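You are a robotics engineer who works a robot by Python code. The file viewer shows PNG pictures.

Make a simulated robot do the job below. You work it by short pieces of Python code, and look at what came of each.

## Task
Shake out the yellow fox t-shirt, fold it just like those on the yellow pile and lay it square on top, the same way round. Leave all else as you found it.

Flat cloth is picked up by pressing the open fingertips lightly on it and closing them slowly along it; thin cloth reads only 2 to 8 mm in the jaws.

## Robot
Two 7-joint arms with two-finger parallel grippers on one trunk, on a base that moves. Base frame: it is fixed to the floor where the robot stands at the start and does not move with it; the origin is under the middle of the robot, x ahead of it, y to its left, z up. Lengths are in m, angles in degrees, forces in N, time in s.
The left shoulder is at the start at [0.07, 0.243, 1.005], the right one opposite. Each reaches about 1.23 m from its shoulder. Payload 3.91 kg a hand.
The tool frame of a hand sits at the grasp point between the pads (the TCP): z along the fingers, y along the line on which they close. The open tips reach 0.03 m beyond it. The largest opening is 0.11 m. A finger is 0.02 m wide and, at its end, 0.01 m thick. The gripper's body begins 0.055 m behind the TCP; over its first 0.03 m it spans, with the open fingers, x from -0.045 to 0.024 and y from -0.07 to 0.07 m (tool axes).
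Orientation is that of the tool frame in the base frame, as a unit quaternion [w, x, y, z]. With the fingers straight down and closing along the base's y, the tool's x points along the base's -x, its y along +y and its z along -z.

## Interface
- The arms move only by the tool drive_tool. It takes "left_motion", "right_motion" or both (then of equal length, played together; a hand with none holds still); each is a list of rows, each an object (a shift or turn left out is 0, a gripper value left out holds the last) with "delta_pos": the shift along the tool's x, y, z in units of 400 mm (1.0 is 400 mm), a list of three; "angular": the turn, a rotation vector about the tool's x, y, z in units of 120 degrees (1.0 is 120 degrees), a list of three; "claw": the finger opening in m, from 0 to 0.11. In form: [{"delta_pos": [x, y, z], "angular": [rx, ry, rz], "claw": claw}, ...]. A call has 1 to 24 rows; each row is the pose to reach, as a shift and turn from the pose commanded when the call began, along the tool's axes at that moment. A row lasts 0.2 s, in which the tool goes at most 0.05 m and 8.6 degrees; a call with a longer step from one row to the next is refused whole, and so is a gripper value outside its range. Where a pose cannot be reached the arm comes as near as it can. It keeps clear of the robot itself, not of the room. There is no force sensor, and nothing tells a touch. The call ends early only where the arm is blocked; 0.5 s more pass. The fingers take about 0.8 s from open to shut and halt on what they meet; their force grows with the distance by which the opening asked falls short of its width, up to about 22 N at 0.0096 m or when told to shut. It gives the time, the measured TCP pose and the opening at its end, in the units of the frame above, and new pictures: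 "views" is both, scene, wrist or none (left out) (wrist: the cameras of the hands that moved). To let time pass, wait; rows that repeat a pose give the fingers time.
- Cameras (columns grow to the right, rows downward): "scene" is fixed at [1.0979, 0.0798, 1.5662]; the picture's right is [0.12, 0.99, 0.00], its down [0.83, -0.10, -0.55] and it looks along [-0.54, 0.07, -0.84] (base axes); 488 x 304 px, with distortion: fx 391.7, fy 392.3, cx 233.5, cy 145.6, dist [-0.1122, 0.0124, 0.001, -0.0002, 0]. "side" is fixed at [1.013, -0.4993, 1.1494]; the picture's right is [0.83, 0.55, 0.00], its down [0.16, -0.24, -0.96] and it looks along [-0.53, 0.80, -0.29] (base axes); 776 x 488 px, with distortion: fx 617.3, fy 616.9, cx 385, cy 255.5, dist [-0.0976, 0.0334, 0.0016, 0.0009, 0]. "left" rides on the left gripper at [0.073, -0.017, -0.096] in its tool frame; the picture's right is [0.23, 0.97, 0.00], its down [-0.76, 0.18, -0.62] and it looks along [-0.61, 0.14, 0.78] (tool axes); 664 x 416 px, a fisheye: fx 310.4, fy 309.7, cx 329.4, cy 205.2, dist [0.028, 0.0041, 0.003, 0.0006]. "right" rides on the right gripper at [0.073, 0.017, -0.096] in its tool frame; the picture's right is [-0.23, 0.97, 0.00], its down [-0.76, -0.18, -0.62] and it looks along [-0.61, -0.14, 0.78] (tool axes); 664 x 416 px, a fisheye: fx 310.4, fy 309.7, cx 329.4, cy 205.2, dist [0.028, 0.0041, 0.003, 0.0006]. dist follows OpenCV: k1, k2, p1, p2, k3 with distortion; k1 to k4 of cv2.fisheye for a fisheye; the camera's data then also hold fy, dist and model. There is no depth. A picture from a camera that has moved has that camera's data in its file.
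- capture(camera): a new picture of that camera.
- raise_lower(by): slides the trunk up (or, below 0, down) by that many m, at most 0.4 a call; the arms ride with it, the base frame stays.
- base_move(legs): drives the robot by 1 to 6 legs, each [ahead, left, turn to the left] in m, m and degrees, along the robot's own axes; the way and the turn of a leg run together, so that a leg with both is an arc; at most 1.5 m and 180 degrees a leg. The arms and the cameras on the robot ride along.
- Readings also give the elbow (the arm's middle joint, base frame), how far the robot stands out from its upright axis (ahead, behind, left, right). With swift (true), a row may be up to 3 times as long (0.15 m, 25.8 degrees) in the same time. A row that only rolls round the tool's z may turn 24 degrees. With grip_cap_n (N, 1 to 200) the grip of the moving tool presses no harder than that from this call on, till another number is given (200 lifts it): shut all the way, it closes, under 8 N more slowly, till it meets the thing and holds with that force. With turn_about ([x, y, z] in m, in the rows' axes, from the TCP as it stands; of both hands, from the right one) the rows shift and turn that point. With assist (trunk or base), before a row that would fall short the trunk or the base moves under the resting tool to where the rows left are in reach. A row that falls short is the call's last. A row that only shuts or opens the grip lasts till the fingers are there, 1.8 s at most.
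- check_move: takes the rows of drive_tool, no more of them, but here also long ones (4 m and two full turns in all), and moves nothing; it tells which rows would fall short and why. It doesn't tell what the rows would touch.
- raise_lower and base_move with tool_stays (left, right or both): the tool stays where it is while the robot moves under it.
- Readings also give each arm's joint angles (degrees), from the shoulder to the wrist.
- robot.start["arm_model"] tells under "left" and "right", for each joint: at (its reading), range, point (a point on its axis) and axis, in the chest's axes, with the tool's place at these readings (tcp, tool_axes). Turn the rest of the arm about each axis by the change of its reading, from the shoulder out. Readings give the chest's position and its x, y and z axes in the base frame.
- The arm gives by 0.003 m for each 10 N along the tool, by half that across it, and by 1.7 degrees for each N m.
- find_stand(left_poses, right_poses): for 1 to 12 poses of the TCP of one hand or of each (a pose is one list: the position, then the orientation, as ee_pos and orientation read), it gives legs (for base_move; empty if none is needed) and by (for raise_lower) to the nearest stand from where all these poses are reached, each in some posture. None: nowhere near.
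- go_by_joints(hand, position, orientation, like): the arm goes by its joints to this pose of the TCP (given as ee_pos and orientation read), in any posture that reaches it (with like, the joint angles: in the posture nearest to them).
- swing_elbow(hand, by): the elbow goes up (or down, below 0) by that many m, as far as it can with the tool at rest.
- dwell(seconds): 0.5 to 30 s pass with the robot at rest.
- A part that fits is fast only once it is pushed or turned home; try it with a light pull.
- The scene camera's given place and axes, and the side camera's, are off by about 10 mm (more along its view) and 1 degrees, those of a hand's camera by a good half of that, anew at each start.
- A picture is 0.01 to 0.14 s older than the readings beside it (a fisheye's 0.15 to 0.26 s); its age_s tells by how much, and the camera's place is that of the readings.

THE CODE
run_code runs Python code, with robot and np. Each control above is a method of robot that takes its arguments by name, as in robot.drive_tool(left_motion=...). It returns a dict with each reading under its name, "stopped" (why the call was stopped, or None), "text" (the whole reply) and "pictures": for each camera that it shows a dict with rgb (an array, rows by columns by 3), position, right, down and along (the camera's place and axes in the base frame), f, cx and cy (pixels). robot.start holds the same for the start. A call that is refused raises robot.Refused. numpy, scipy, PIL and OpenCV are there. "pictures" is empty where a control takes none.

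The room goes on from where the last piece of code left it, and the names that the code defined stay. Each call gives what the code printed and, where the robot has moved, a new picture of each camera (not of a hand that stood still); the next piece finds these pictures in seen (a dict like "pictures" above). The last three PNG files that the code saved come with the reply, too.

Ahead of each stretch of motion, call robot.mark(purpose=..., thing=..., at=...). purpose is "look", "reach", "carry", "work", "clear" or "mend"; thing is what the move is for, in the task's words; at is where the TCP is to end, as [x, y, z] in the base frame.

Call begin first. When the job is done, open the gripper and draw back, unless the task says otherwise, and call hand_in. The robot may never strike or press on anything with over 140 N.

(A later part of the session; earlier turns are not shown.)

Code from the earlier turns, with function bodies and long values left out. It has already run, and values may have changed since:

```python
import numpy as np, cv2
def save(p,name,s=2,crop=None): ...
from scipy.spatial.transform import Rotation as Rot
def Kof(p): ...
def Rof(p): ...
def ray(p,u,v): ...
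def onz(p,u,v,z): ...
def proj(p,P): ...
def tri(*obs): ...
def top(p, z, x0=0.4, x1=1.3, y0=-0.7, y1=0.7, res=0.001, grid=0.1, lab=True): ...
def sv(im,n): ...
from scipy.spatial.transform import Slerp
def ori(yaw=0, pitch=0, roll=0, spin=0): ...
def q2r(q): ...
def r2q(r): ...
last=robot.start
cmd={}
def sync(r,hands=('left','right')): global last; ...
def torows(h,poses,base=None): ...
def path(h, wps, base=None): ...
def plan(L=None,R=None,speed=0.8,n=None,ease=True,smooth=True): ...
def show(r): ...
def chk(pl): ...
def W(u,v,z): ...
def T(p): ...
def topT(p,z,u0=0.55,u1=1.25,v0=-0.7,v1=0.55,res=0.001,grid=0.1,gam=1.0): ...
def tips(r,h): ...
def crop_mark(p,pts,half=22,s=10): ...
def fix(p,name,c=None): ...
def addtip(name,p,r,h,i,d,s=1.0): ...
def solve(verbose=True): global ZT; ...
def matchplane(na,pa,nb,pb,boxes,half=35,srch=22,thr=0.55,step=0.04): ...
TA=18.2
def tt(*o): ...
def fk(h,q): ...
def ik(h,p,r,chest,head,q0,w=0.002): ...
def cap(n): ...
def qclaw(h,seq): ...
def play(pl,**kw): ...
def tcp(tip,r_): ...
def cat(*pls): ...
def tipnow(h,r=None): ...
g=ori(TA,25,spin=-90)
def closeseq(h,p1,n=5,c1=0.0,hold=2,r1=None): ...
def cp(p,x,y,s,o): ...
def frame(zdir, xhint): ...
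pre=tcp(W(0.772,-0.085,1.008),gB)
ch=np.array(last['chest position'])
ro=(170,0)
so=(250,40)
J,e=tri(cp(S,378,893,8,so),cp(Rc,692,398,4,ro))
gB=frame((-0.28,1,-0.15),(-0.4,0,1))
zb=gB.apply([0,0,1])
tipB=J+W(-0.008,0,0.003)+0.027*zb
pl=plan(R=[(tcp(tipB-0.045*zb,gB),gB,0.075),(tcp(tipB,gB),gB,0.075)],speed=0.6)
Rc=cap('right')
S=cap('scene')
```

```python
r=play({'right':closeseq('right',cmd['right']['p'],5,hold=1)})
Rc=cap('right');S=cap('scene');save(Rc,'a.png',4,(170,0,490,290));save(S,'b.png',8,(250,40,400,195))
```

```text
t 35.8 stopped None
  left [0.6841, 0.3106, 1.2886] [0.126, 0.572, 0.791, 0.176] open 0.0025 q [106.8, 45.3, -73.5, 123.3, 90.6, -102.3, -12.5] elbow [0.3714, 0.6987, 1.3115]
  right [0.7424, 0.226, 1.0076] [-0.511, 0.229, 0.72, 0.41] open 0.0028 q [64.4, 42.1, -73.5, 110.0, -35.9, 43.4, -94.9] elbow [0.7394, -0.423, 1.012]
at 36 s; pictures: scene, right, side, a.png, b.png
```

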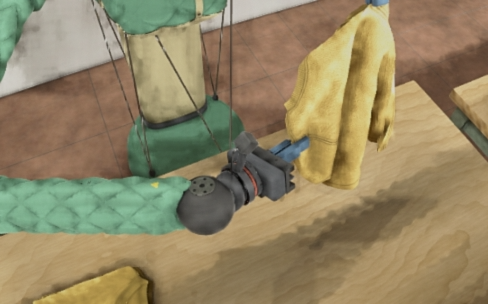

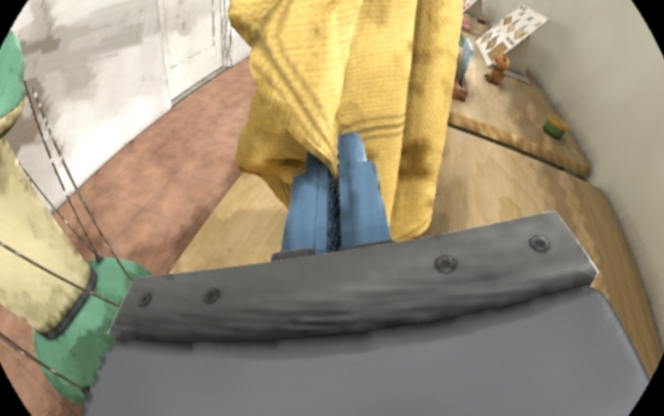

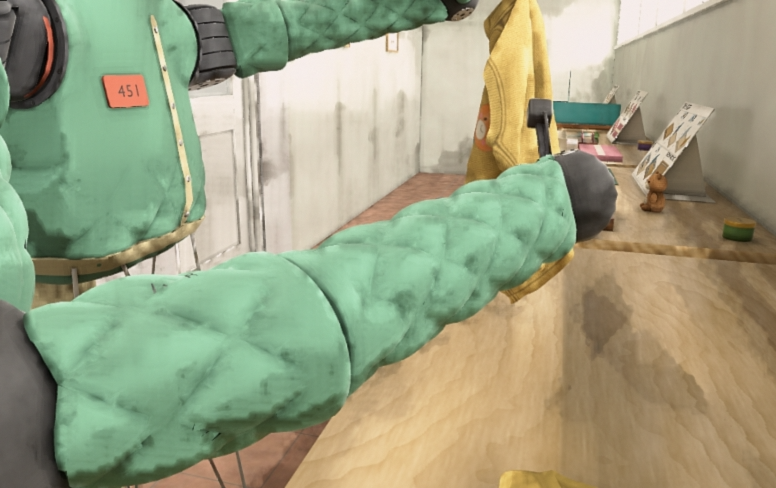

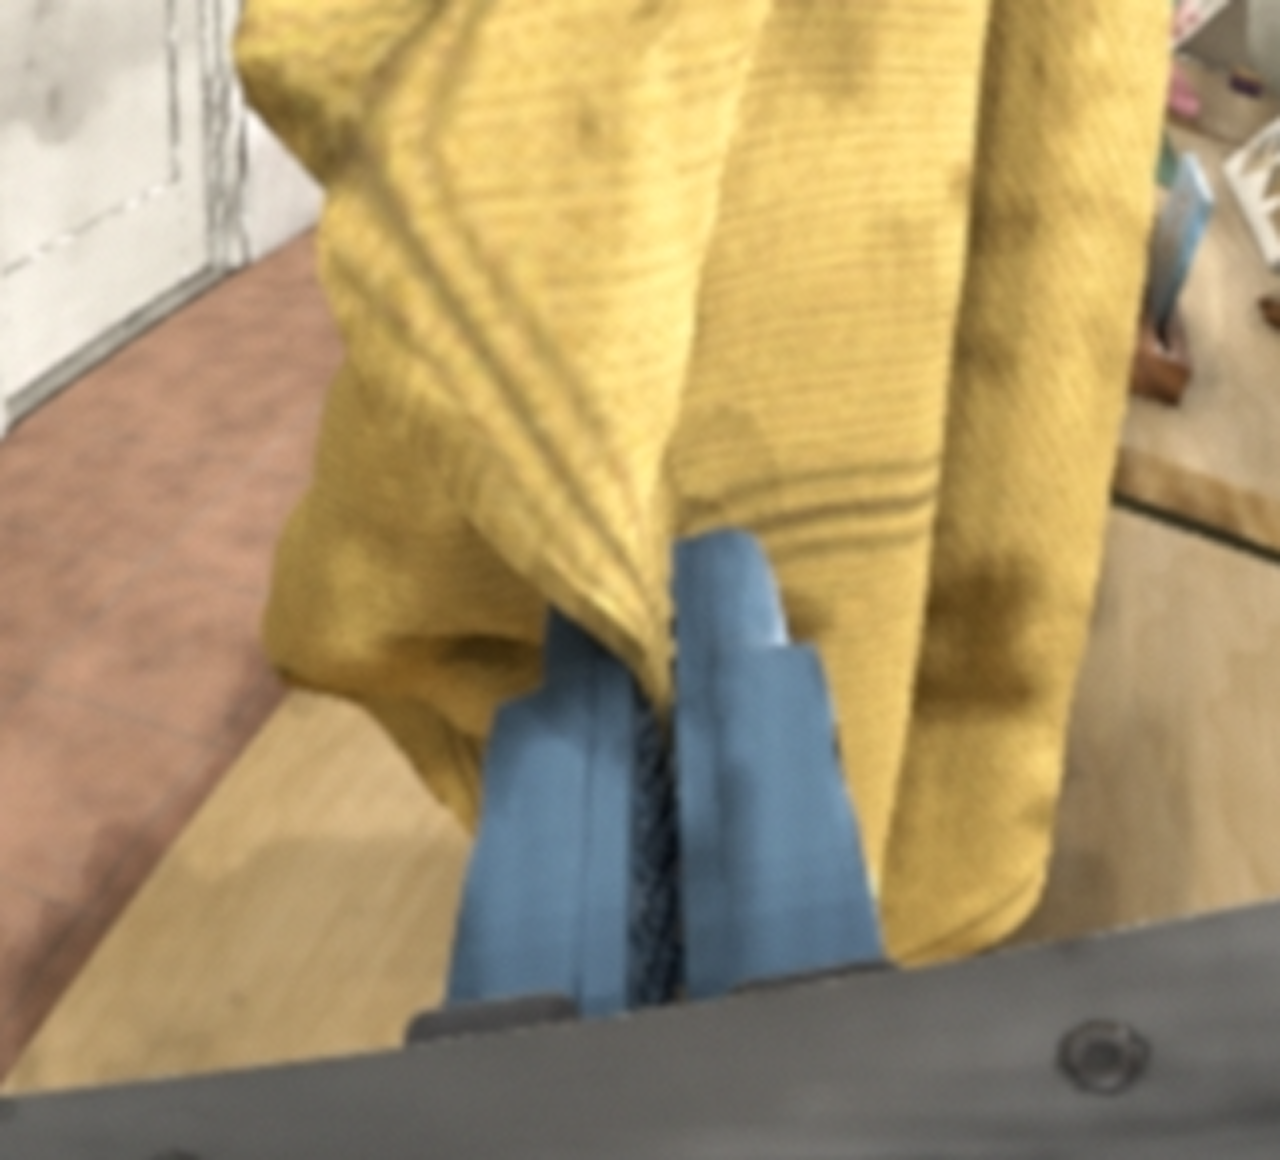

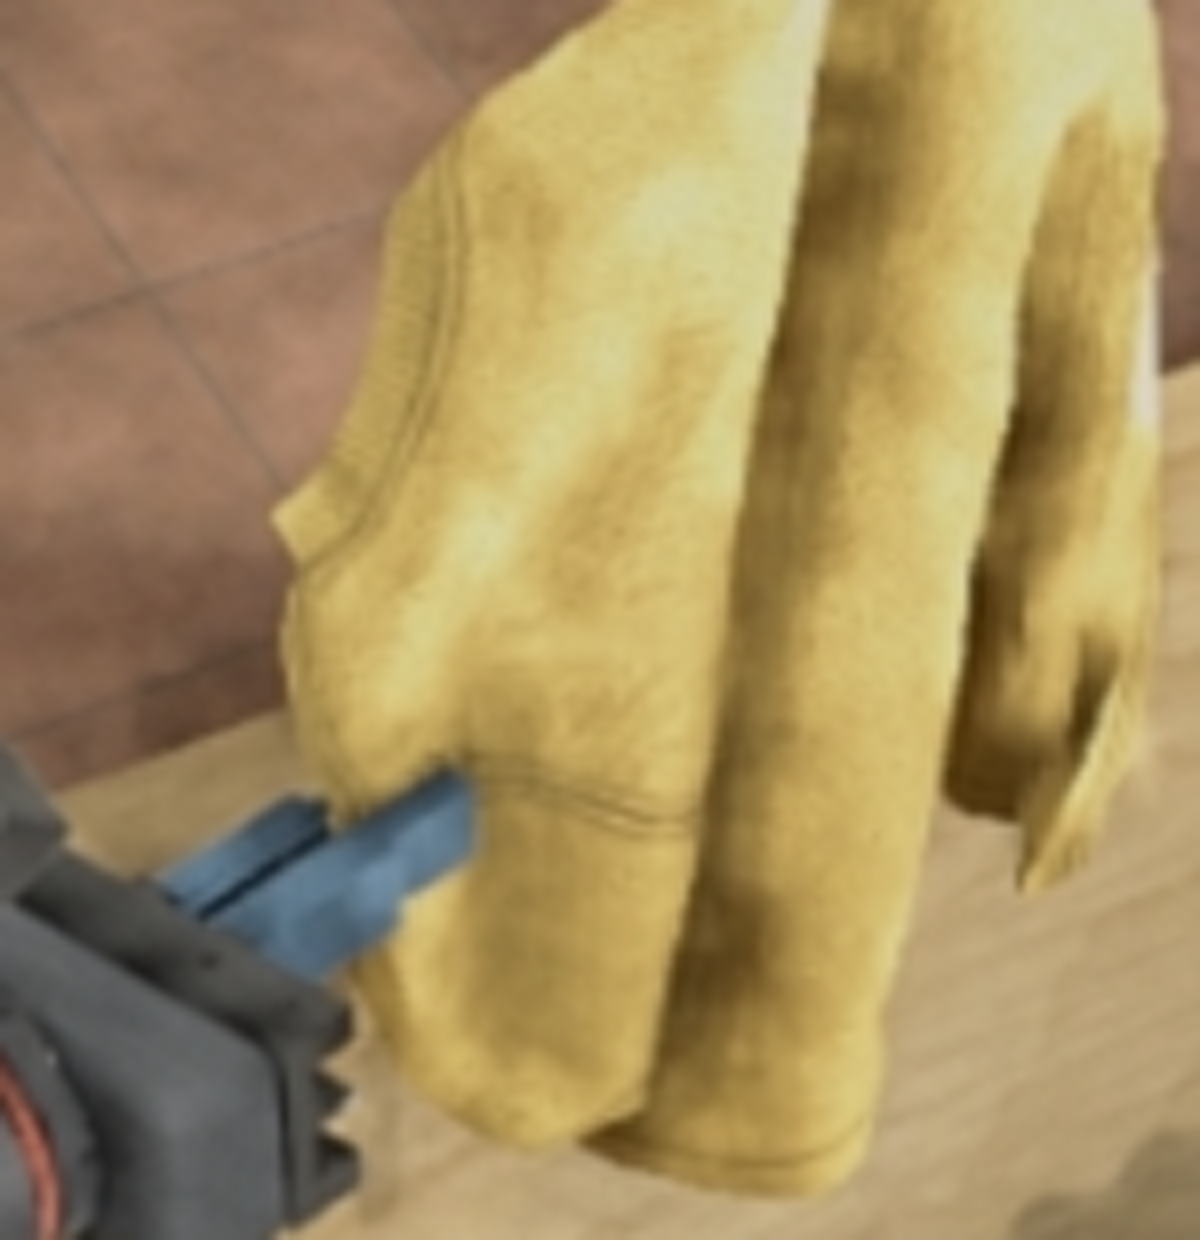

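```python
gR=ori(TA,25,spin=-90)
eR=tcp(W(0.76,-0.12,1.25),gR); eL=tcp(W(0.76,0.125,1.22),g)
robot.mark(purpose='work',thing='yellow fox t-shirt',at=eR.tolist())
mid=Slerp([0,1],Rot.concatenate([gB,gR]))(0.5)
pl=plan(L=[(tcp(W(0.76,0.10,1.25),g),g),(eL,g)],R=[(tcp(W(0.765,-0.09,1.12),mid),mid),(eR,gR)],speed=0.75)
def tipd(pl): return [round(float(np.linalg.norm(a[0]+a[1].apply([0,0,.03])-b[0]-b[1].apply([0,0,.03]))),3) for a,b in zip(pl['left'],pl['right'])]
print(tipd(pl)); c=chk(pl)
if 'every row' in c['text']:
    r=play(pl); print(tipnow('left'),tipnow('right'))
    S=cap('scene');D=cap('side');save(S,'a.png',3);save(D,'b.png',2)
```

```text
[0.261, 0.252, 0.246, 0.241, 0.238, 0.235, 0.232, 0.228, 0.226, 0.225, 0.227, 0.23, 0.235, 0.243, 0.247]
15 rows: every row is in reach
t 39.5 stopped None
  left [0.6716, 0.3531, 1.2501] [0.125, 0.572, 0.791, 0.175] open 0.0025 q [103.4, 51.1, -73.9, 126.4, 87.9, -100.1, -15.7] elbow [0.3285, 0.7244, 1.2807]
  right [0.7482, 0.1183, 1.2774] [0.128, 0.571, 0.792, 0.177] open 0.0028 q [132.5, 38.2, -104.3, 121.8, -80.7, 79.9, -9.2] elbow [0.6807, -0.4111, 1.4784]
  off left [0.0007 0.0009 0.0029] 0.2
[0.7609 0.1258 1.2229] [ 0.7605 -0.1213  1.2503]
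at 40 s; pictures: scene, right, left, side, a.png, b.png
```

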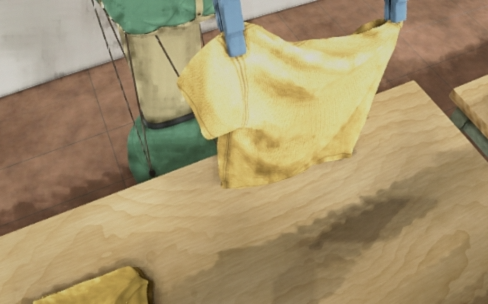

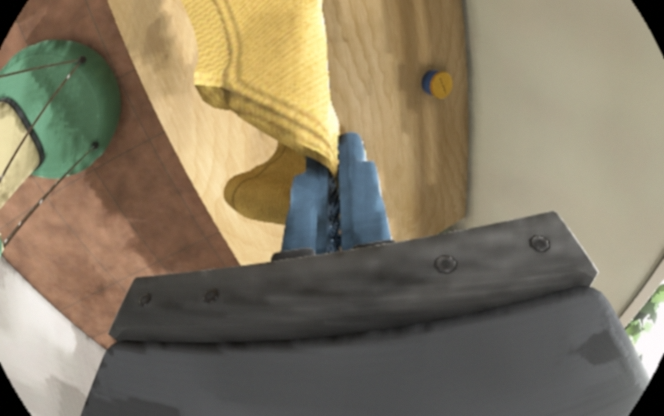

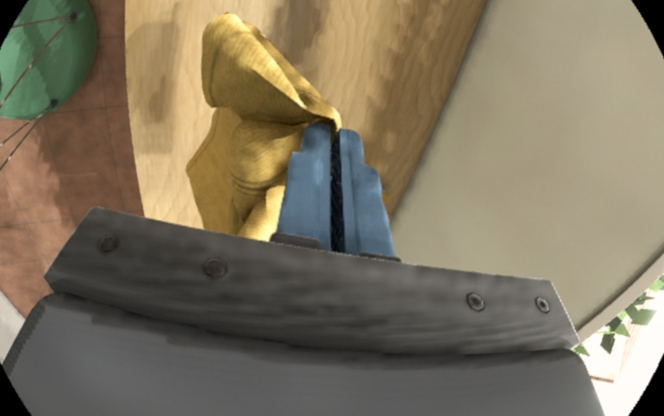

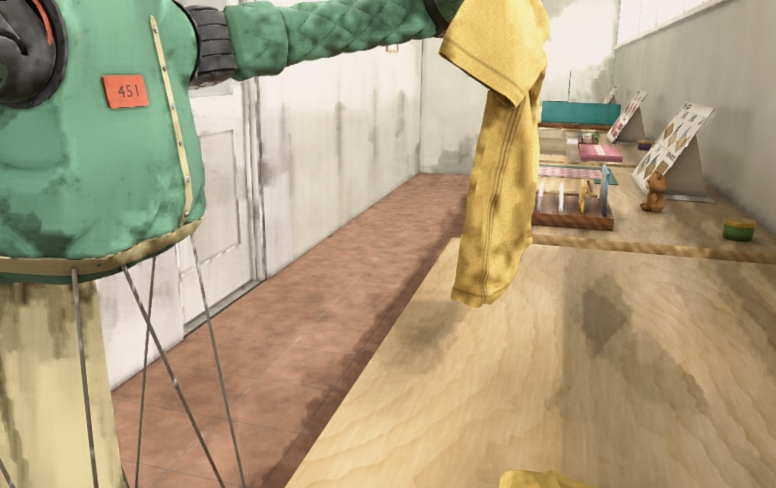

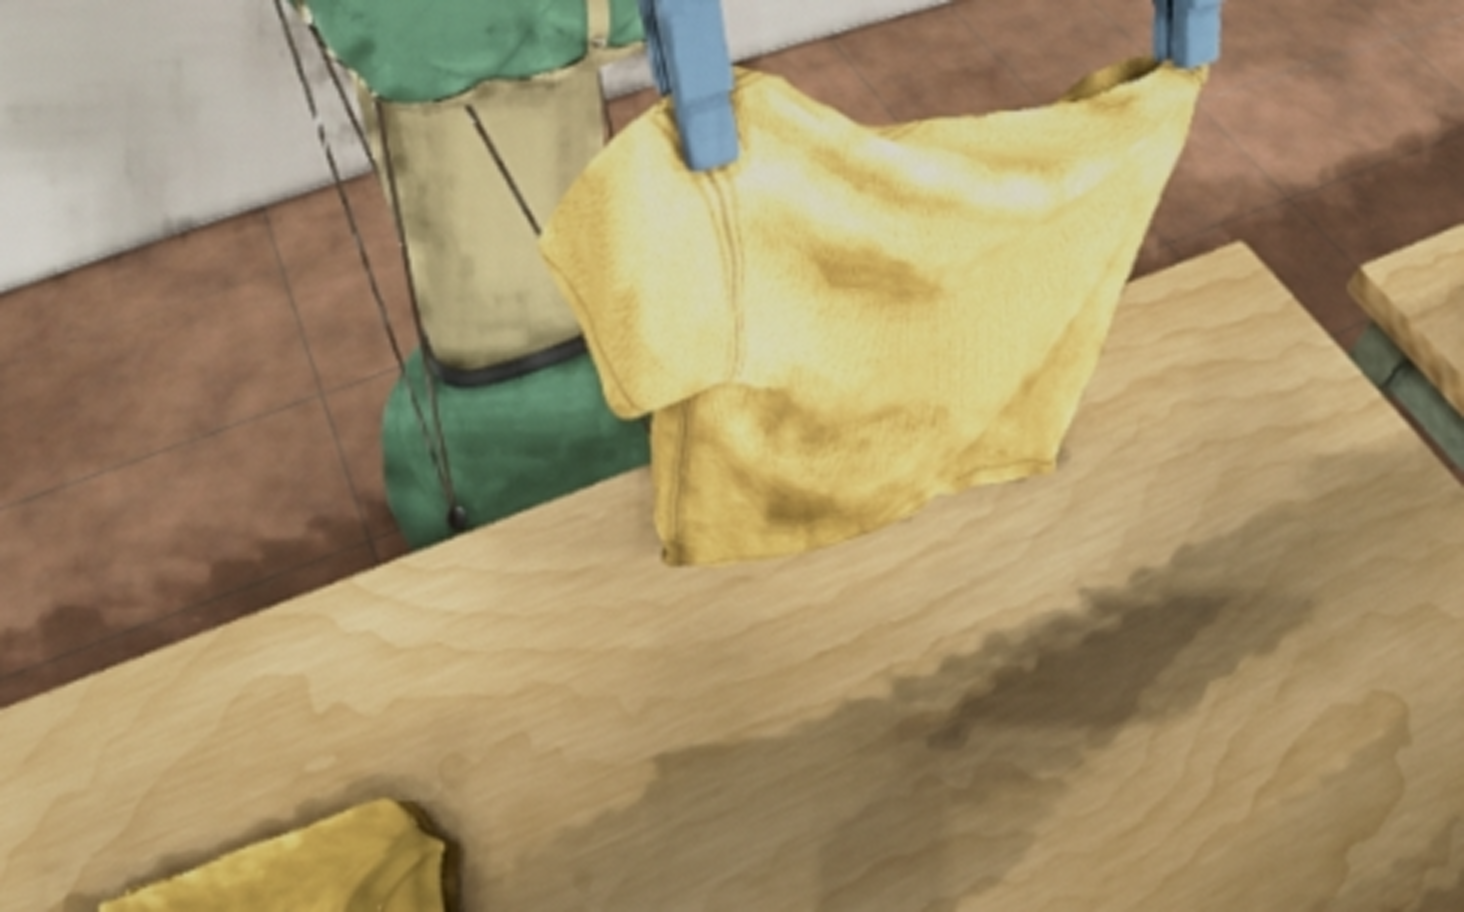

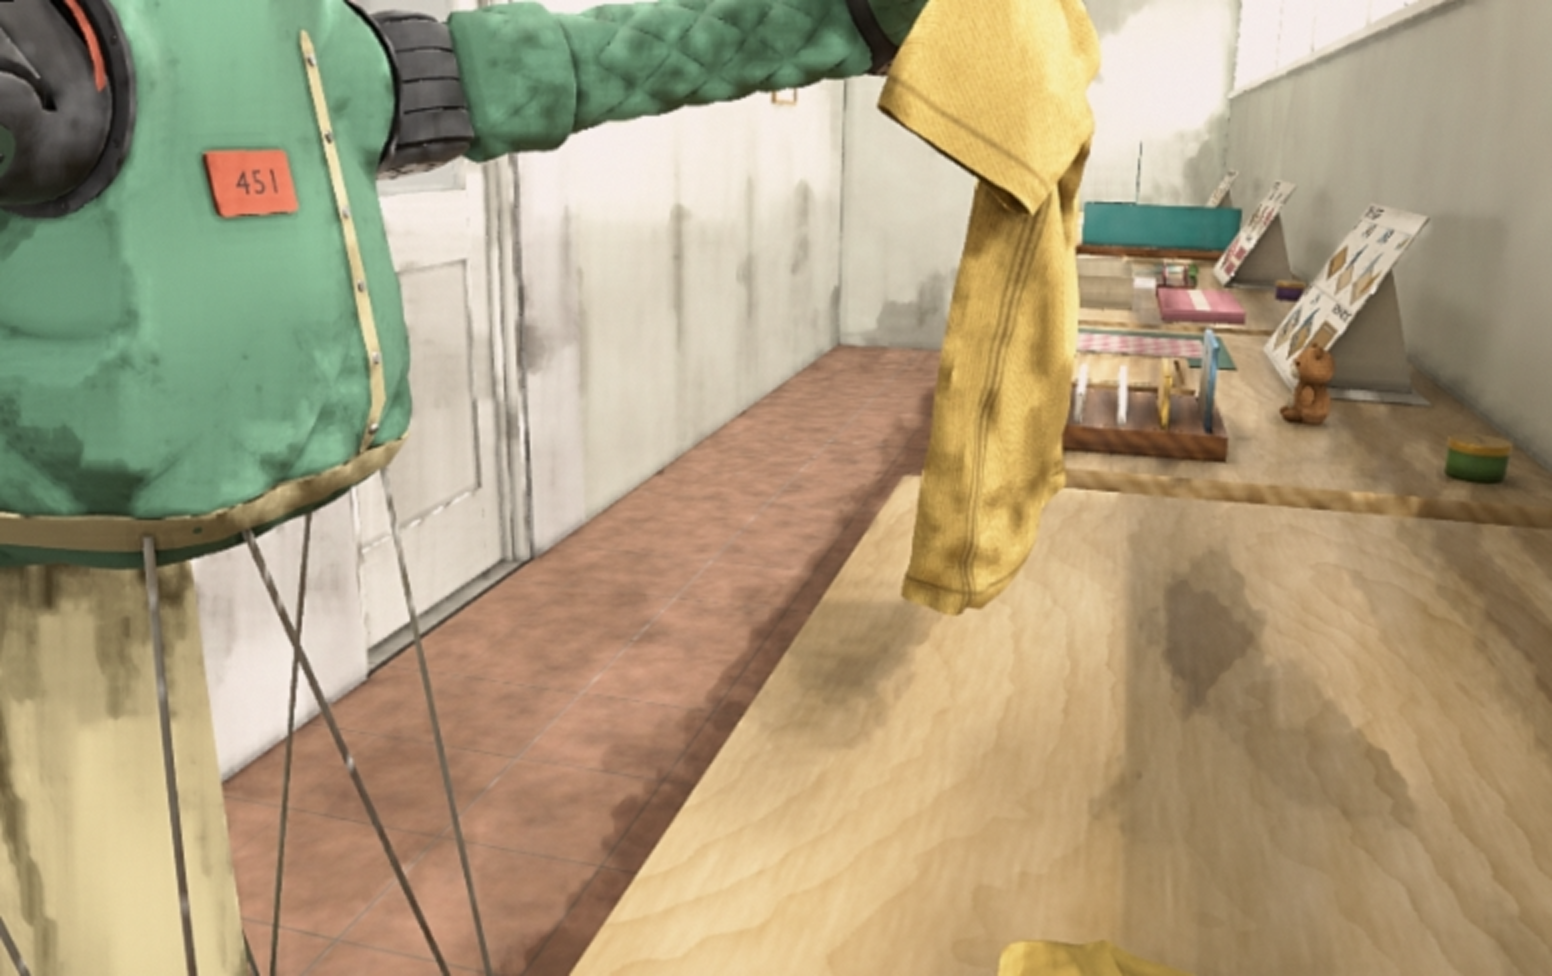

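```python
gA=frame((0,-1,-0.2),(0,0,-1))
mid=Slerp([0,1],Rot.concatenate([g,gA]))(0.5)
eR=tcp(W(0.76,-0.12,1.28),gR)
robot.mark(purpose='mend',thing='left shoulder of the yellow fox t-shirt',at=tcp(W(0.76,0.07,1.03),gA).tolist())
pl=plan(L=[(tcp(W(0.76,0.085,1.13),mid),mid),(tcp(W(0.765,-0.02,1.045),gA),gA)],R=[(tcp(W(0.76,-0.12,1.265),gR),gR),(eR,gR)],speed=0.8)
print(tipd(pl))
pL=pl['left'][-1]; pR=pl['right'][-1]
back=[(pL[0],gA,0.03),(tcp(W(0.765,-0.015,1.045),gA),gA,0.06),(tcp(W(0.765,0.01,1.043),gA),gA,0.075),(tcp(W(0.763,0.045,1.04),gA),gA,0.075),(tcp(W(0.76,0.075,1.035),gA),gA,0.075),(tcp(W(0.76,0.09,1.035),gA),gA,0.075)]
pl=cat(pl,{'left':back,'right':[pR]*len(back)})
c=chk(pl)
if 'every row' in c['text']:
    r=play(pl); print(tipnow('left'),tipnow('right'))
```

```text
[0.246, 0.245, 0.244, 0.243, 0.243, 0.245, 0.246, 0.247, 0.247, 0.247, 0.249, 0.253, 0.255]
19 rows: every row is in reach
t 44.8 stopped None
  left [0.6832, 0.3513, 1.043] [0.512, 0.455, 0.627, -0.371] open 0.0744 q [48.0, 62.8, -51.0, 119.7, 138.3, -45.1, -65.3] elbow [0.1764, 0.7505, 1.02]
  right [0.7464, 0.1192, 1.3085] [0.129, 0.571, 0.791, 0.177] open 0.0028 q [133.6, 38.3, -102.8, 120.1, -78.5, 81.6, -11.0] elbow [0.6694, -0.4158, 1.4893]
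[0.7587 0.0909 1.037 ] [ 0.7591 -0.1199  1.2814]
at 45 s; pictures: scene, right, left, side
```

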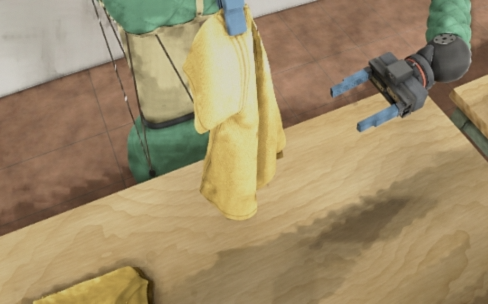

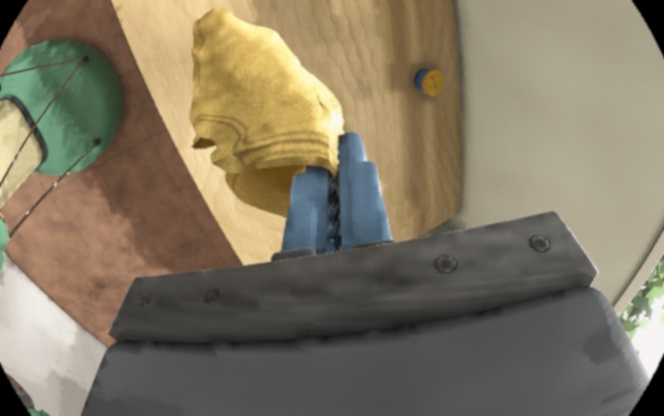

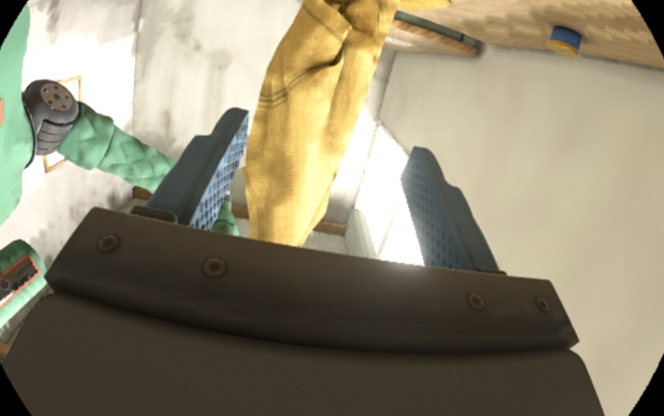

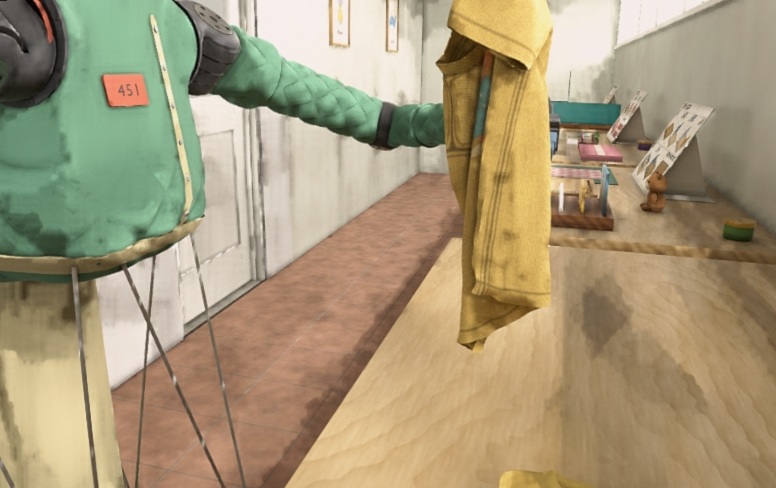

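```python
S=cap('scene');D=cap('side');Lc=cap('left');Rc=cap('right')
save(D,'a.png',6,(420,0,570,230));save(Lc,'b.png',5,(200,0,420,260));save(Rc,'c.png',5,(170,0,390,250))
```

```text
at 47 s; pictures: a.png, b.png, c.png
```

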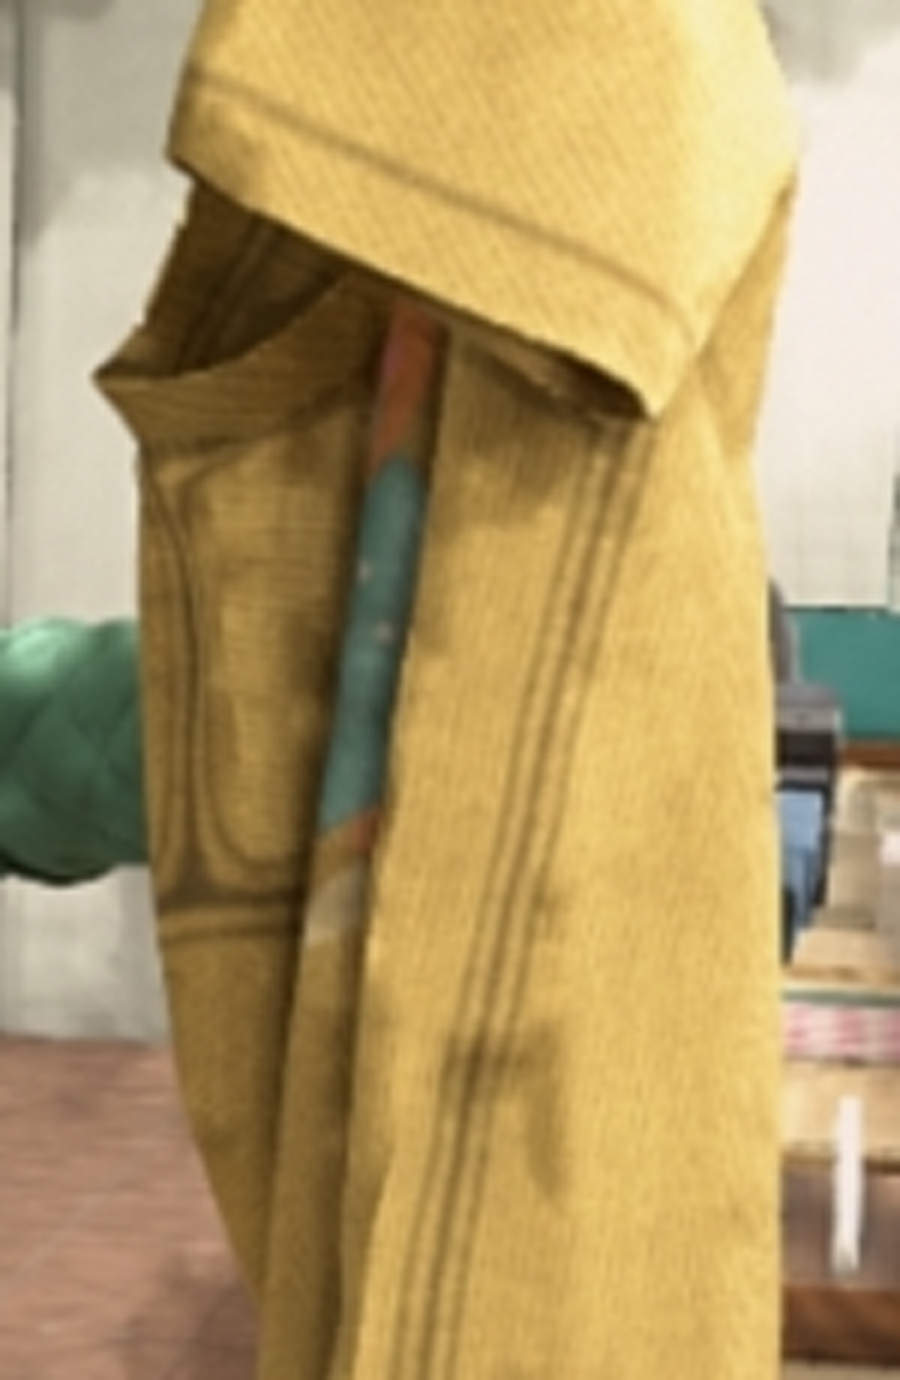

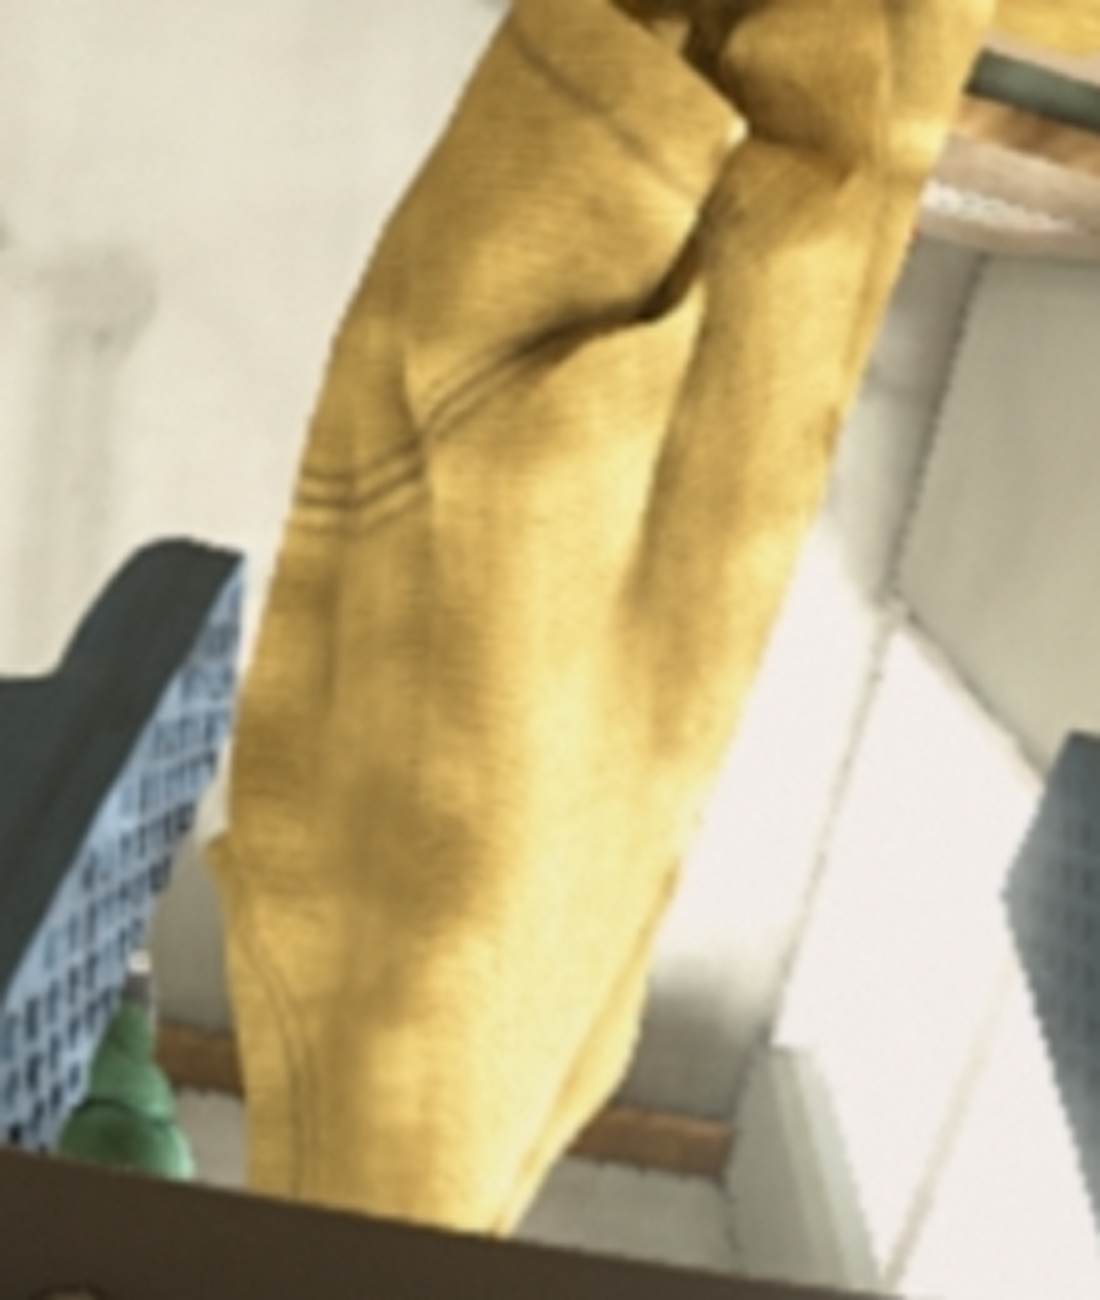

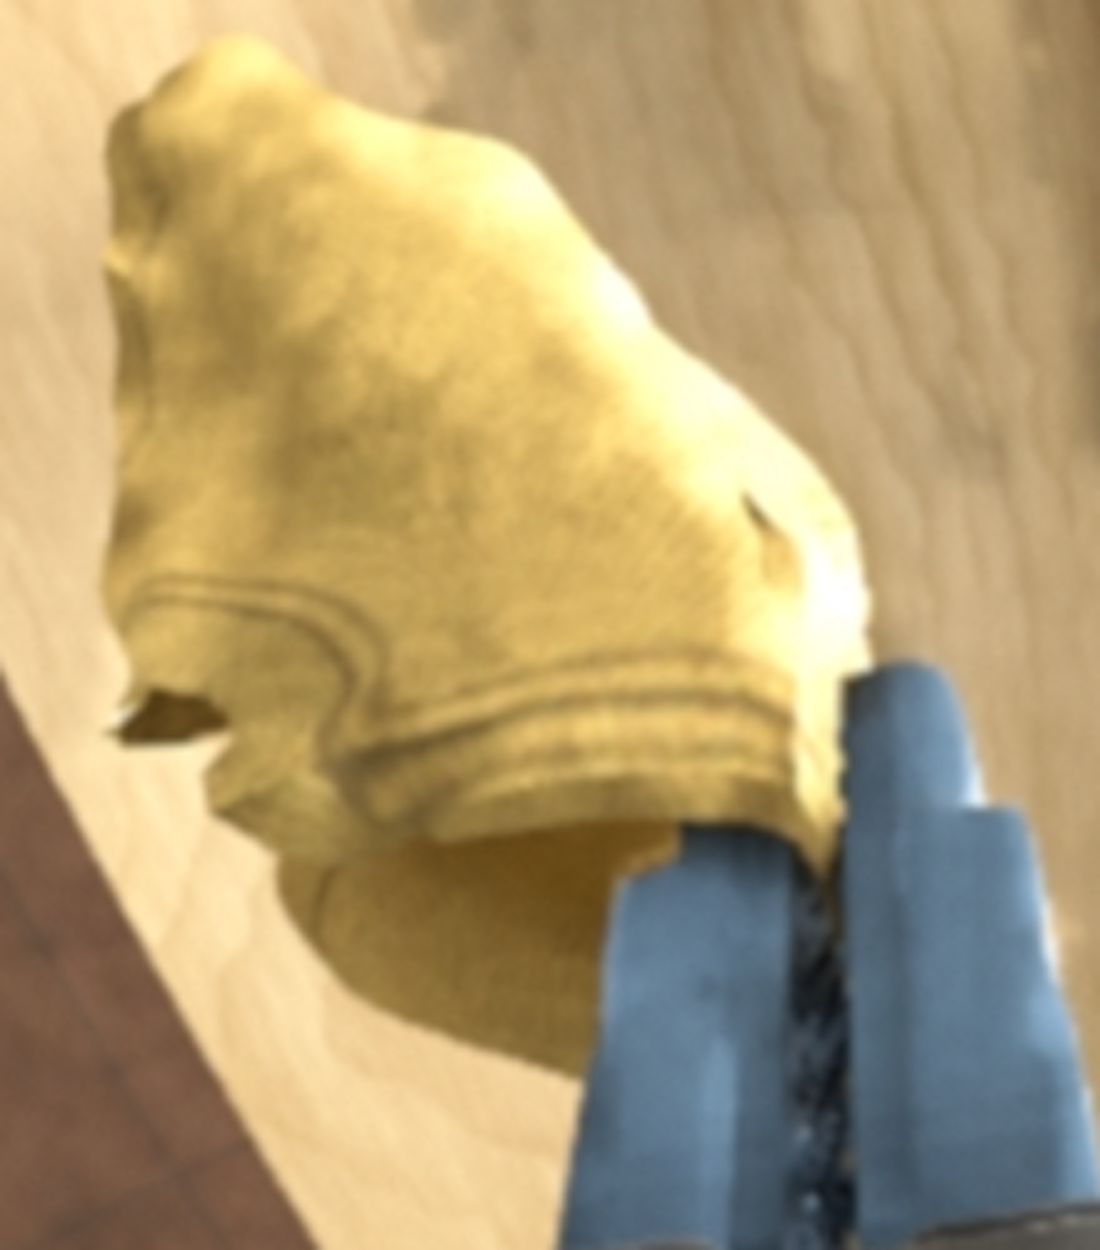

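```python
do=(420,0);lo=(200,0);ro=(170,0)
print('neck tip',tt(cp(D,97,378,6,do),cp(Lc,210,848,5,lo),cp(Rc,112,737,5,ro)))
print('seam at silhouette',tt(cp(D,160,908,6,do),cp(Lc,297,497,5,lo)))
print('seam 3 views',tt(cp(D,160,908,6,do),cp(Lc,297,497,5,lo),cp(Rc,108,265,5,ro)))
for v in (-0.11,-0.09,-0.07,-0.05):
    o,d=ray(*cp(D,198,897,6,do)); o=T(o);d=T(d); print(v,(o+d*(v-o[1])/d[1]).round(3))
print('back seam ridge',tt(cp(Lc,425,440,5,lo),cp(Rc,235,40,5,ro)))
print(T(Lc['position']),T(D['position']))
```

```text
neck tip (array([ 0.684, -0.13 ,  1.154]), [0.0016, 0.0008, 0.0016])
seam at silhouette (array([ 0.695, -0.115,  1.061]), [0.0007, 0.0007])
seam 3 views (array([ 0.701, -0.067,  1.053]), [0.0143, 0.001, 0.0136])
-0.11 [ 0.701 -0.11   1.062]
-0.09 [ 0.697 -0.09   1.059]
-0.07 [ 0.694 -0.07   1.057]
-0.05 [ 0.691 -0.05   1.054]
back seam ridge (array([ 0.741, -0.027,  1.034]), [0.0156, 0.0156])
[0.74189822 0.22565251 0.9979805 ] [ 0.80731635 -0.7842685   1.14711785]
at 47 s; pictures: none, as the robot has not moved
```

```python
ch=np.array(last['chest position'])
for zd in ((1,0,-0.15),(1,0.25,-0.15),(1,-0.3,-0.15)):
    gg=frame(zd,(0,0,-1))
    for tp in ((0.62,-0.115,1.07),(0.72,-0.115,1.06)):
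        q,e,ea,el=ik('left',tcp(W(*tp),gg),gg,ch,17.9,np.array(last['left_joint angles'])); print(zd,tp,q,e,ea,T(el).round(2))
im=Rc['rgb'].copy(); im=cv2.resize(im[0:250,170:390],None,fx=5,fy=5,interpolation=cv2.INTER_CUBIC)
for px,col in (((160,908),(255,0,0)),((143,455),(0,0,255)),((97,378),(0,255,0))):
  for v in (-0.15,-0.13,-0.11,-0.09,-0.07,-0.05):
    o,d=ray(*cp(D,*px,6,do)); X=o+d*(v-T(o)[1])/T(d)[1]; uv=(proj(Rc,X)-[170,0]+0.5)*5
    cv2.circle(im,tuple(uv.astype(int).tolist()),4,col,-1); cv2.putText(im,str(v),(int(uv[0])-60,int(uv[1])),0,0.5,col,1)
sv(im,'a.png')
```

```text
(1, 0, -0.15) (0.62, -0.115, 1.07) [  36.    6.  -69.  141.  -45. -112.   44.] 0.027 2.7 [0.52 0.21 0.76]
(1, 0, -0.15) (0.72, -0.115, 1.06) [ 25.   4. -52. 137. -39. -93.  36.] 0.0 0.0 [0.44 0.2  0.71]
(1, 0.25, -0.15) (0.62, -0.115, 1.07) [  27.   -1.  -66.  139.  -62. -112.   35.] 0.0 0.0 [0.45 0.15 0.72]
(1, 0.25, -0.15) (0.72, -0.115, 1.06) [  38.    6.  -63.  132.  -46. -112.   48.] 0.0 0.0 [0.53 0.22 0.77]
(1, -0.3, -0.15) (0.62, -0.115, 1.07) [  76.   18.  -96.  141.  -10. -112.   88.] 0.066 4.9 [0.7  0.32 1.06]
(1, -0.3, -0.15) (0.72, -0.115, 1.06) [  4. -15. -32. 141. -20. -69.  -1.] 0.001 0.0 [0.25 0.03 0.67]
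at 47 s; pictures: a.png
```

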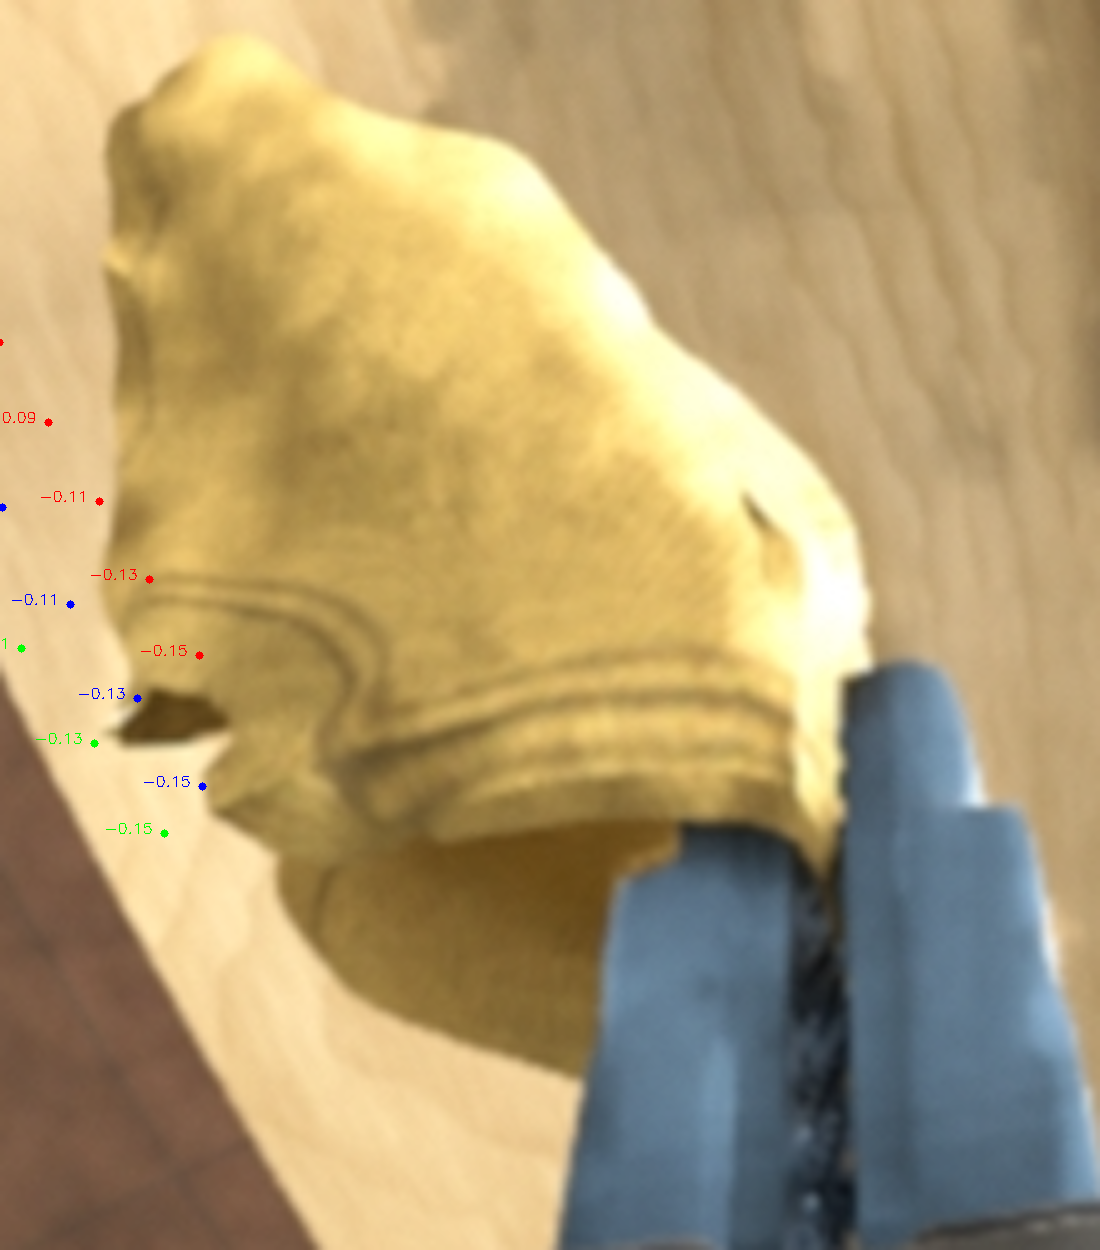

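```python
gR2=ori(TA-55,25,spin=-90)
gA=frame((0.72,-0.69,-0.15),(0,0,-1))
pl=plan(L=[(tcp(W(0.795,0.062,1.072),gA),gA,0.075)],R=[(tcp(W(0.90,-0.06,1.28),gR2),gR2)],n=11)
c=chk(pl)
robot.mark(purpose='mend',thing='left shoulder of the yellow fox t-shirt',at=tcp(W(0.89,-0.03,1.06),gA).tolist())
if 'every row' in c['text']:
    r=play(pl); print(tipnow('left'),tipnow('right'))
```

```text
11 rows: every row is in reach
t 49.3 stopped None
  left [0.7072, 0.3207, 1.0789] [0.637, 0.167, 0.739, -0.146] open 0.0744 q [41.2, 58.3, -44.6, 137.1, 31.3, -34.5, 40.9] elbow [0.1853, 0.7316, 0.9726]
  right [0.86, 0.2304, 1.3083] [0.192, 0.872, 0.439, 0.101] open 0.0028 q [131.9, 17.1, -112.7, 91.6, -72.8, 94.4, 28.8] elbow [0.684, -0.2166, 1.5233]
  off left [-0.0019  0.0007  0.0024] 0.2
  off right [-0.0036 -0.0013  0.0011] 0.6
[0.7934 0.0632 1.0745] [ 0.8965 -0.06    1.2811]
at 49 s; pictures: scene, right, left, side
```

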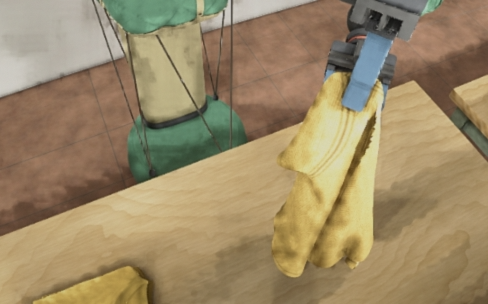

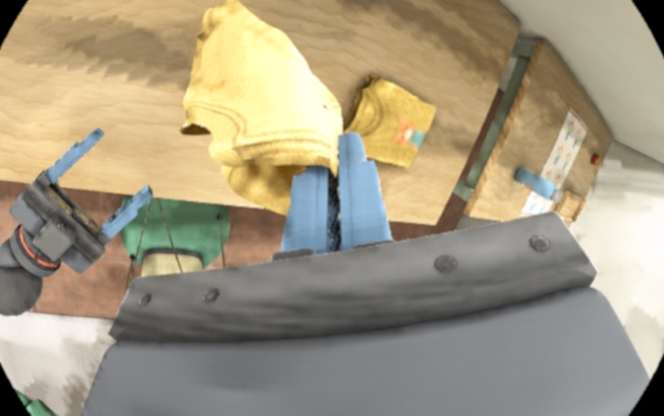

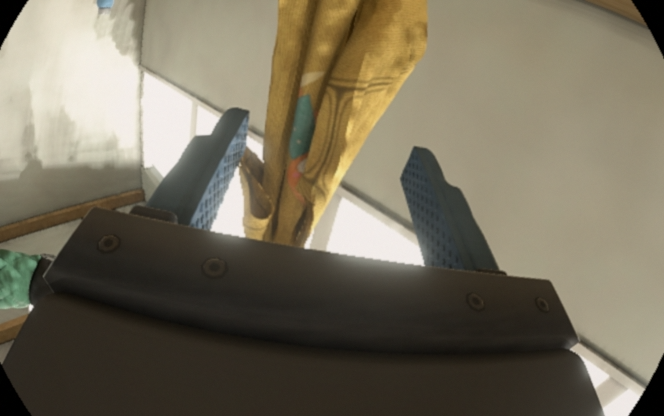

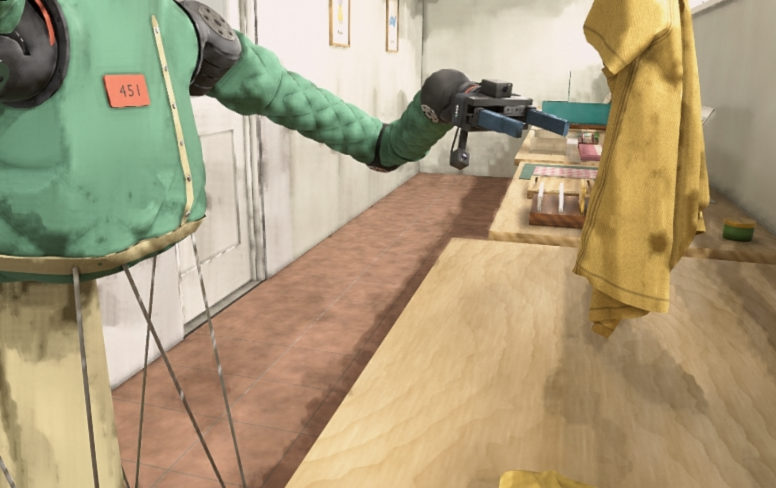

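```python
S=cap('scene');D=cap('side');Lc=cap('left');Rc=cap('right')
save(D,'a.png',6,(520,0,700,230));save(Lc,'b.png',5,(200,0,460,260));save(Rc,'c.png',5,(170,0,390,250))
```

```text
at 52 s; pictures: a.png, b.png, c.png
```

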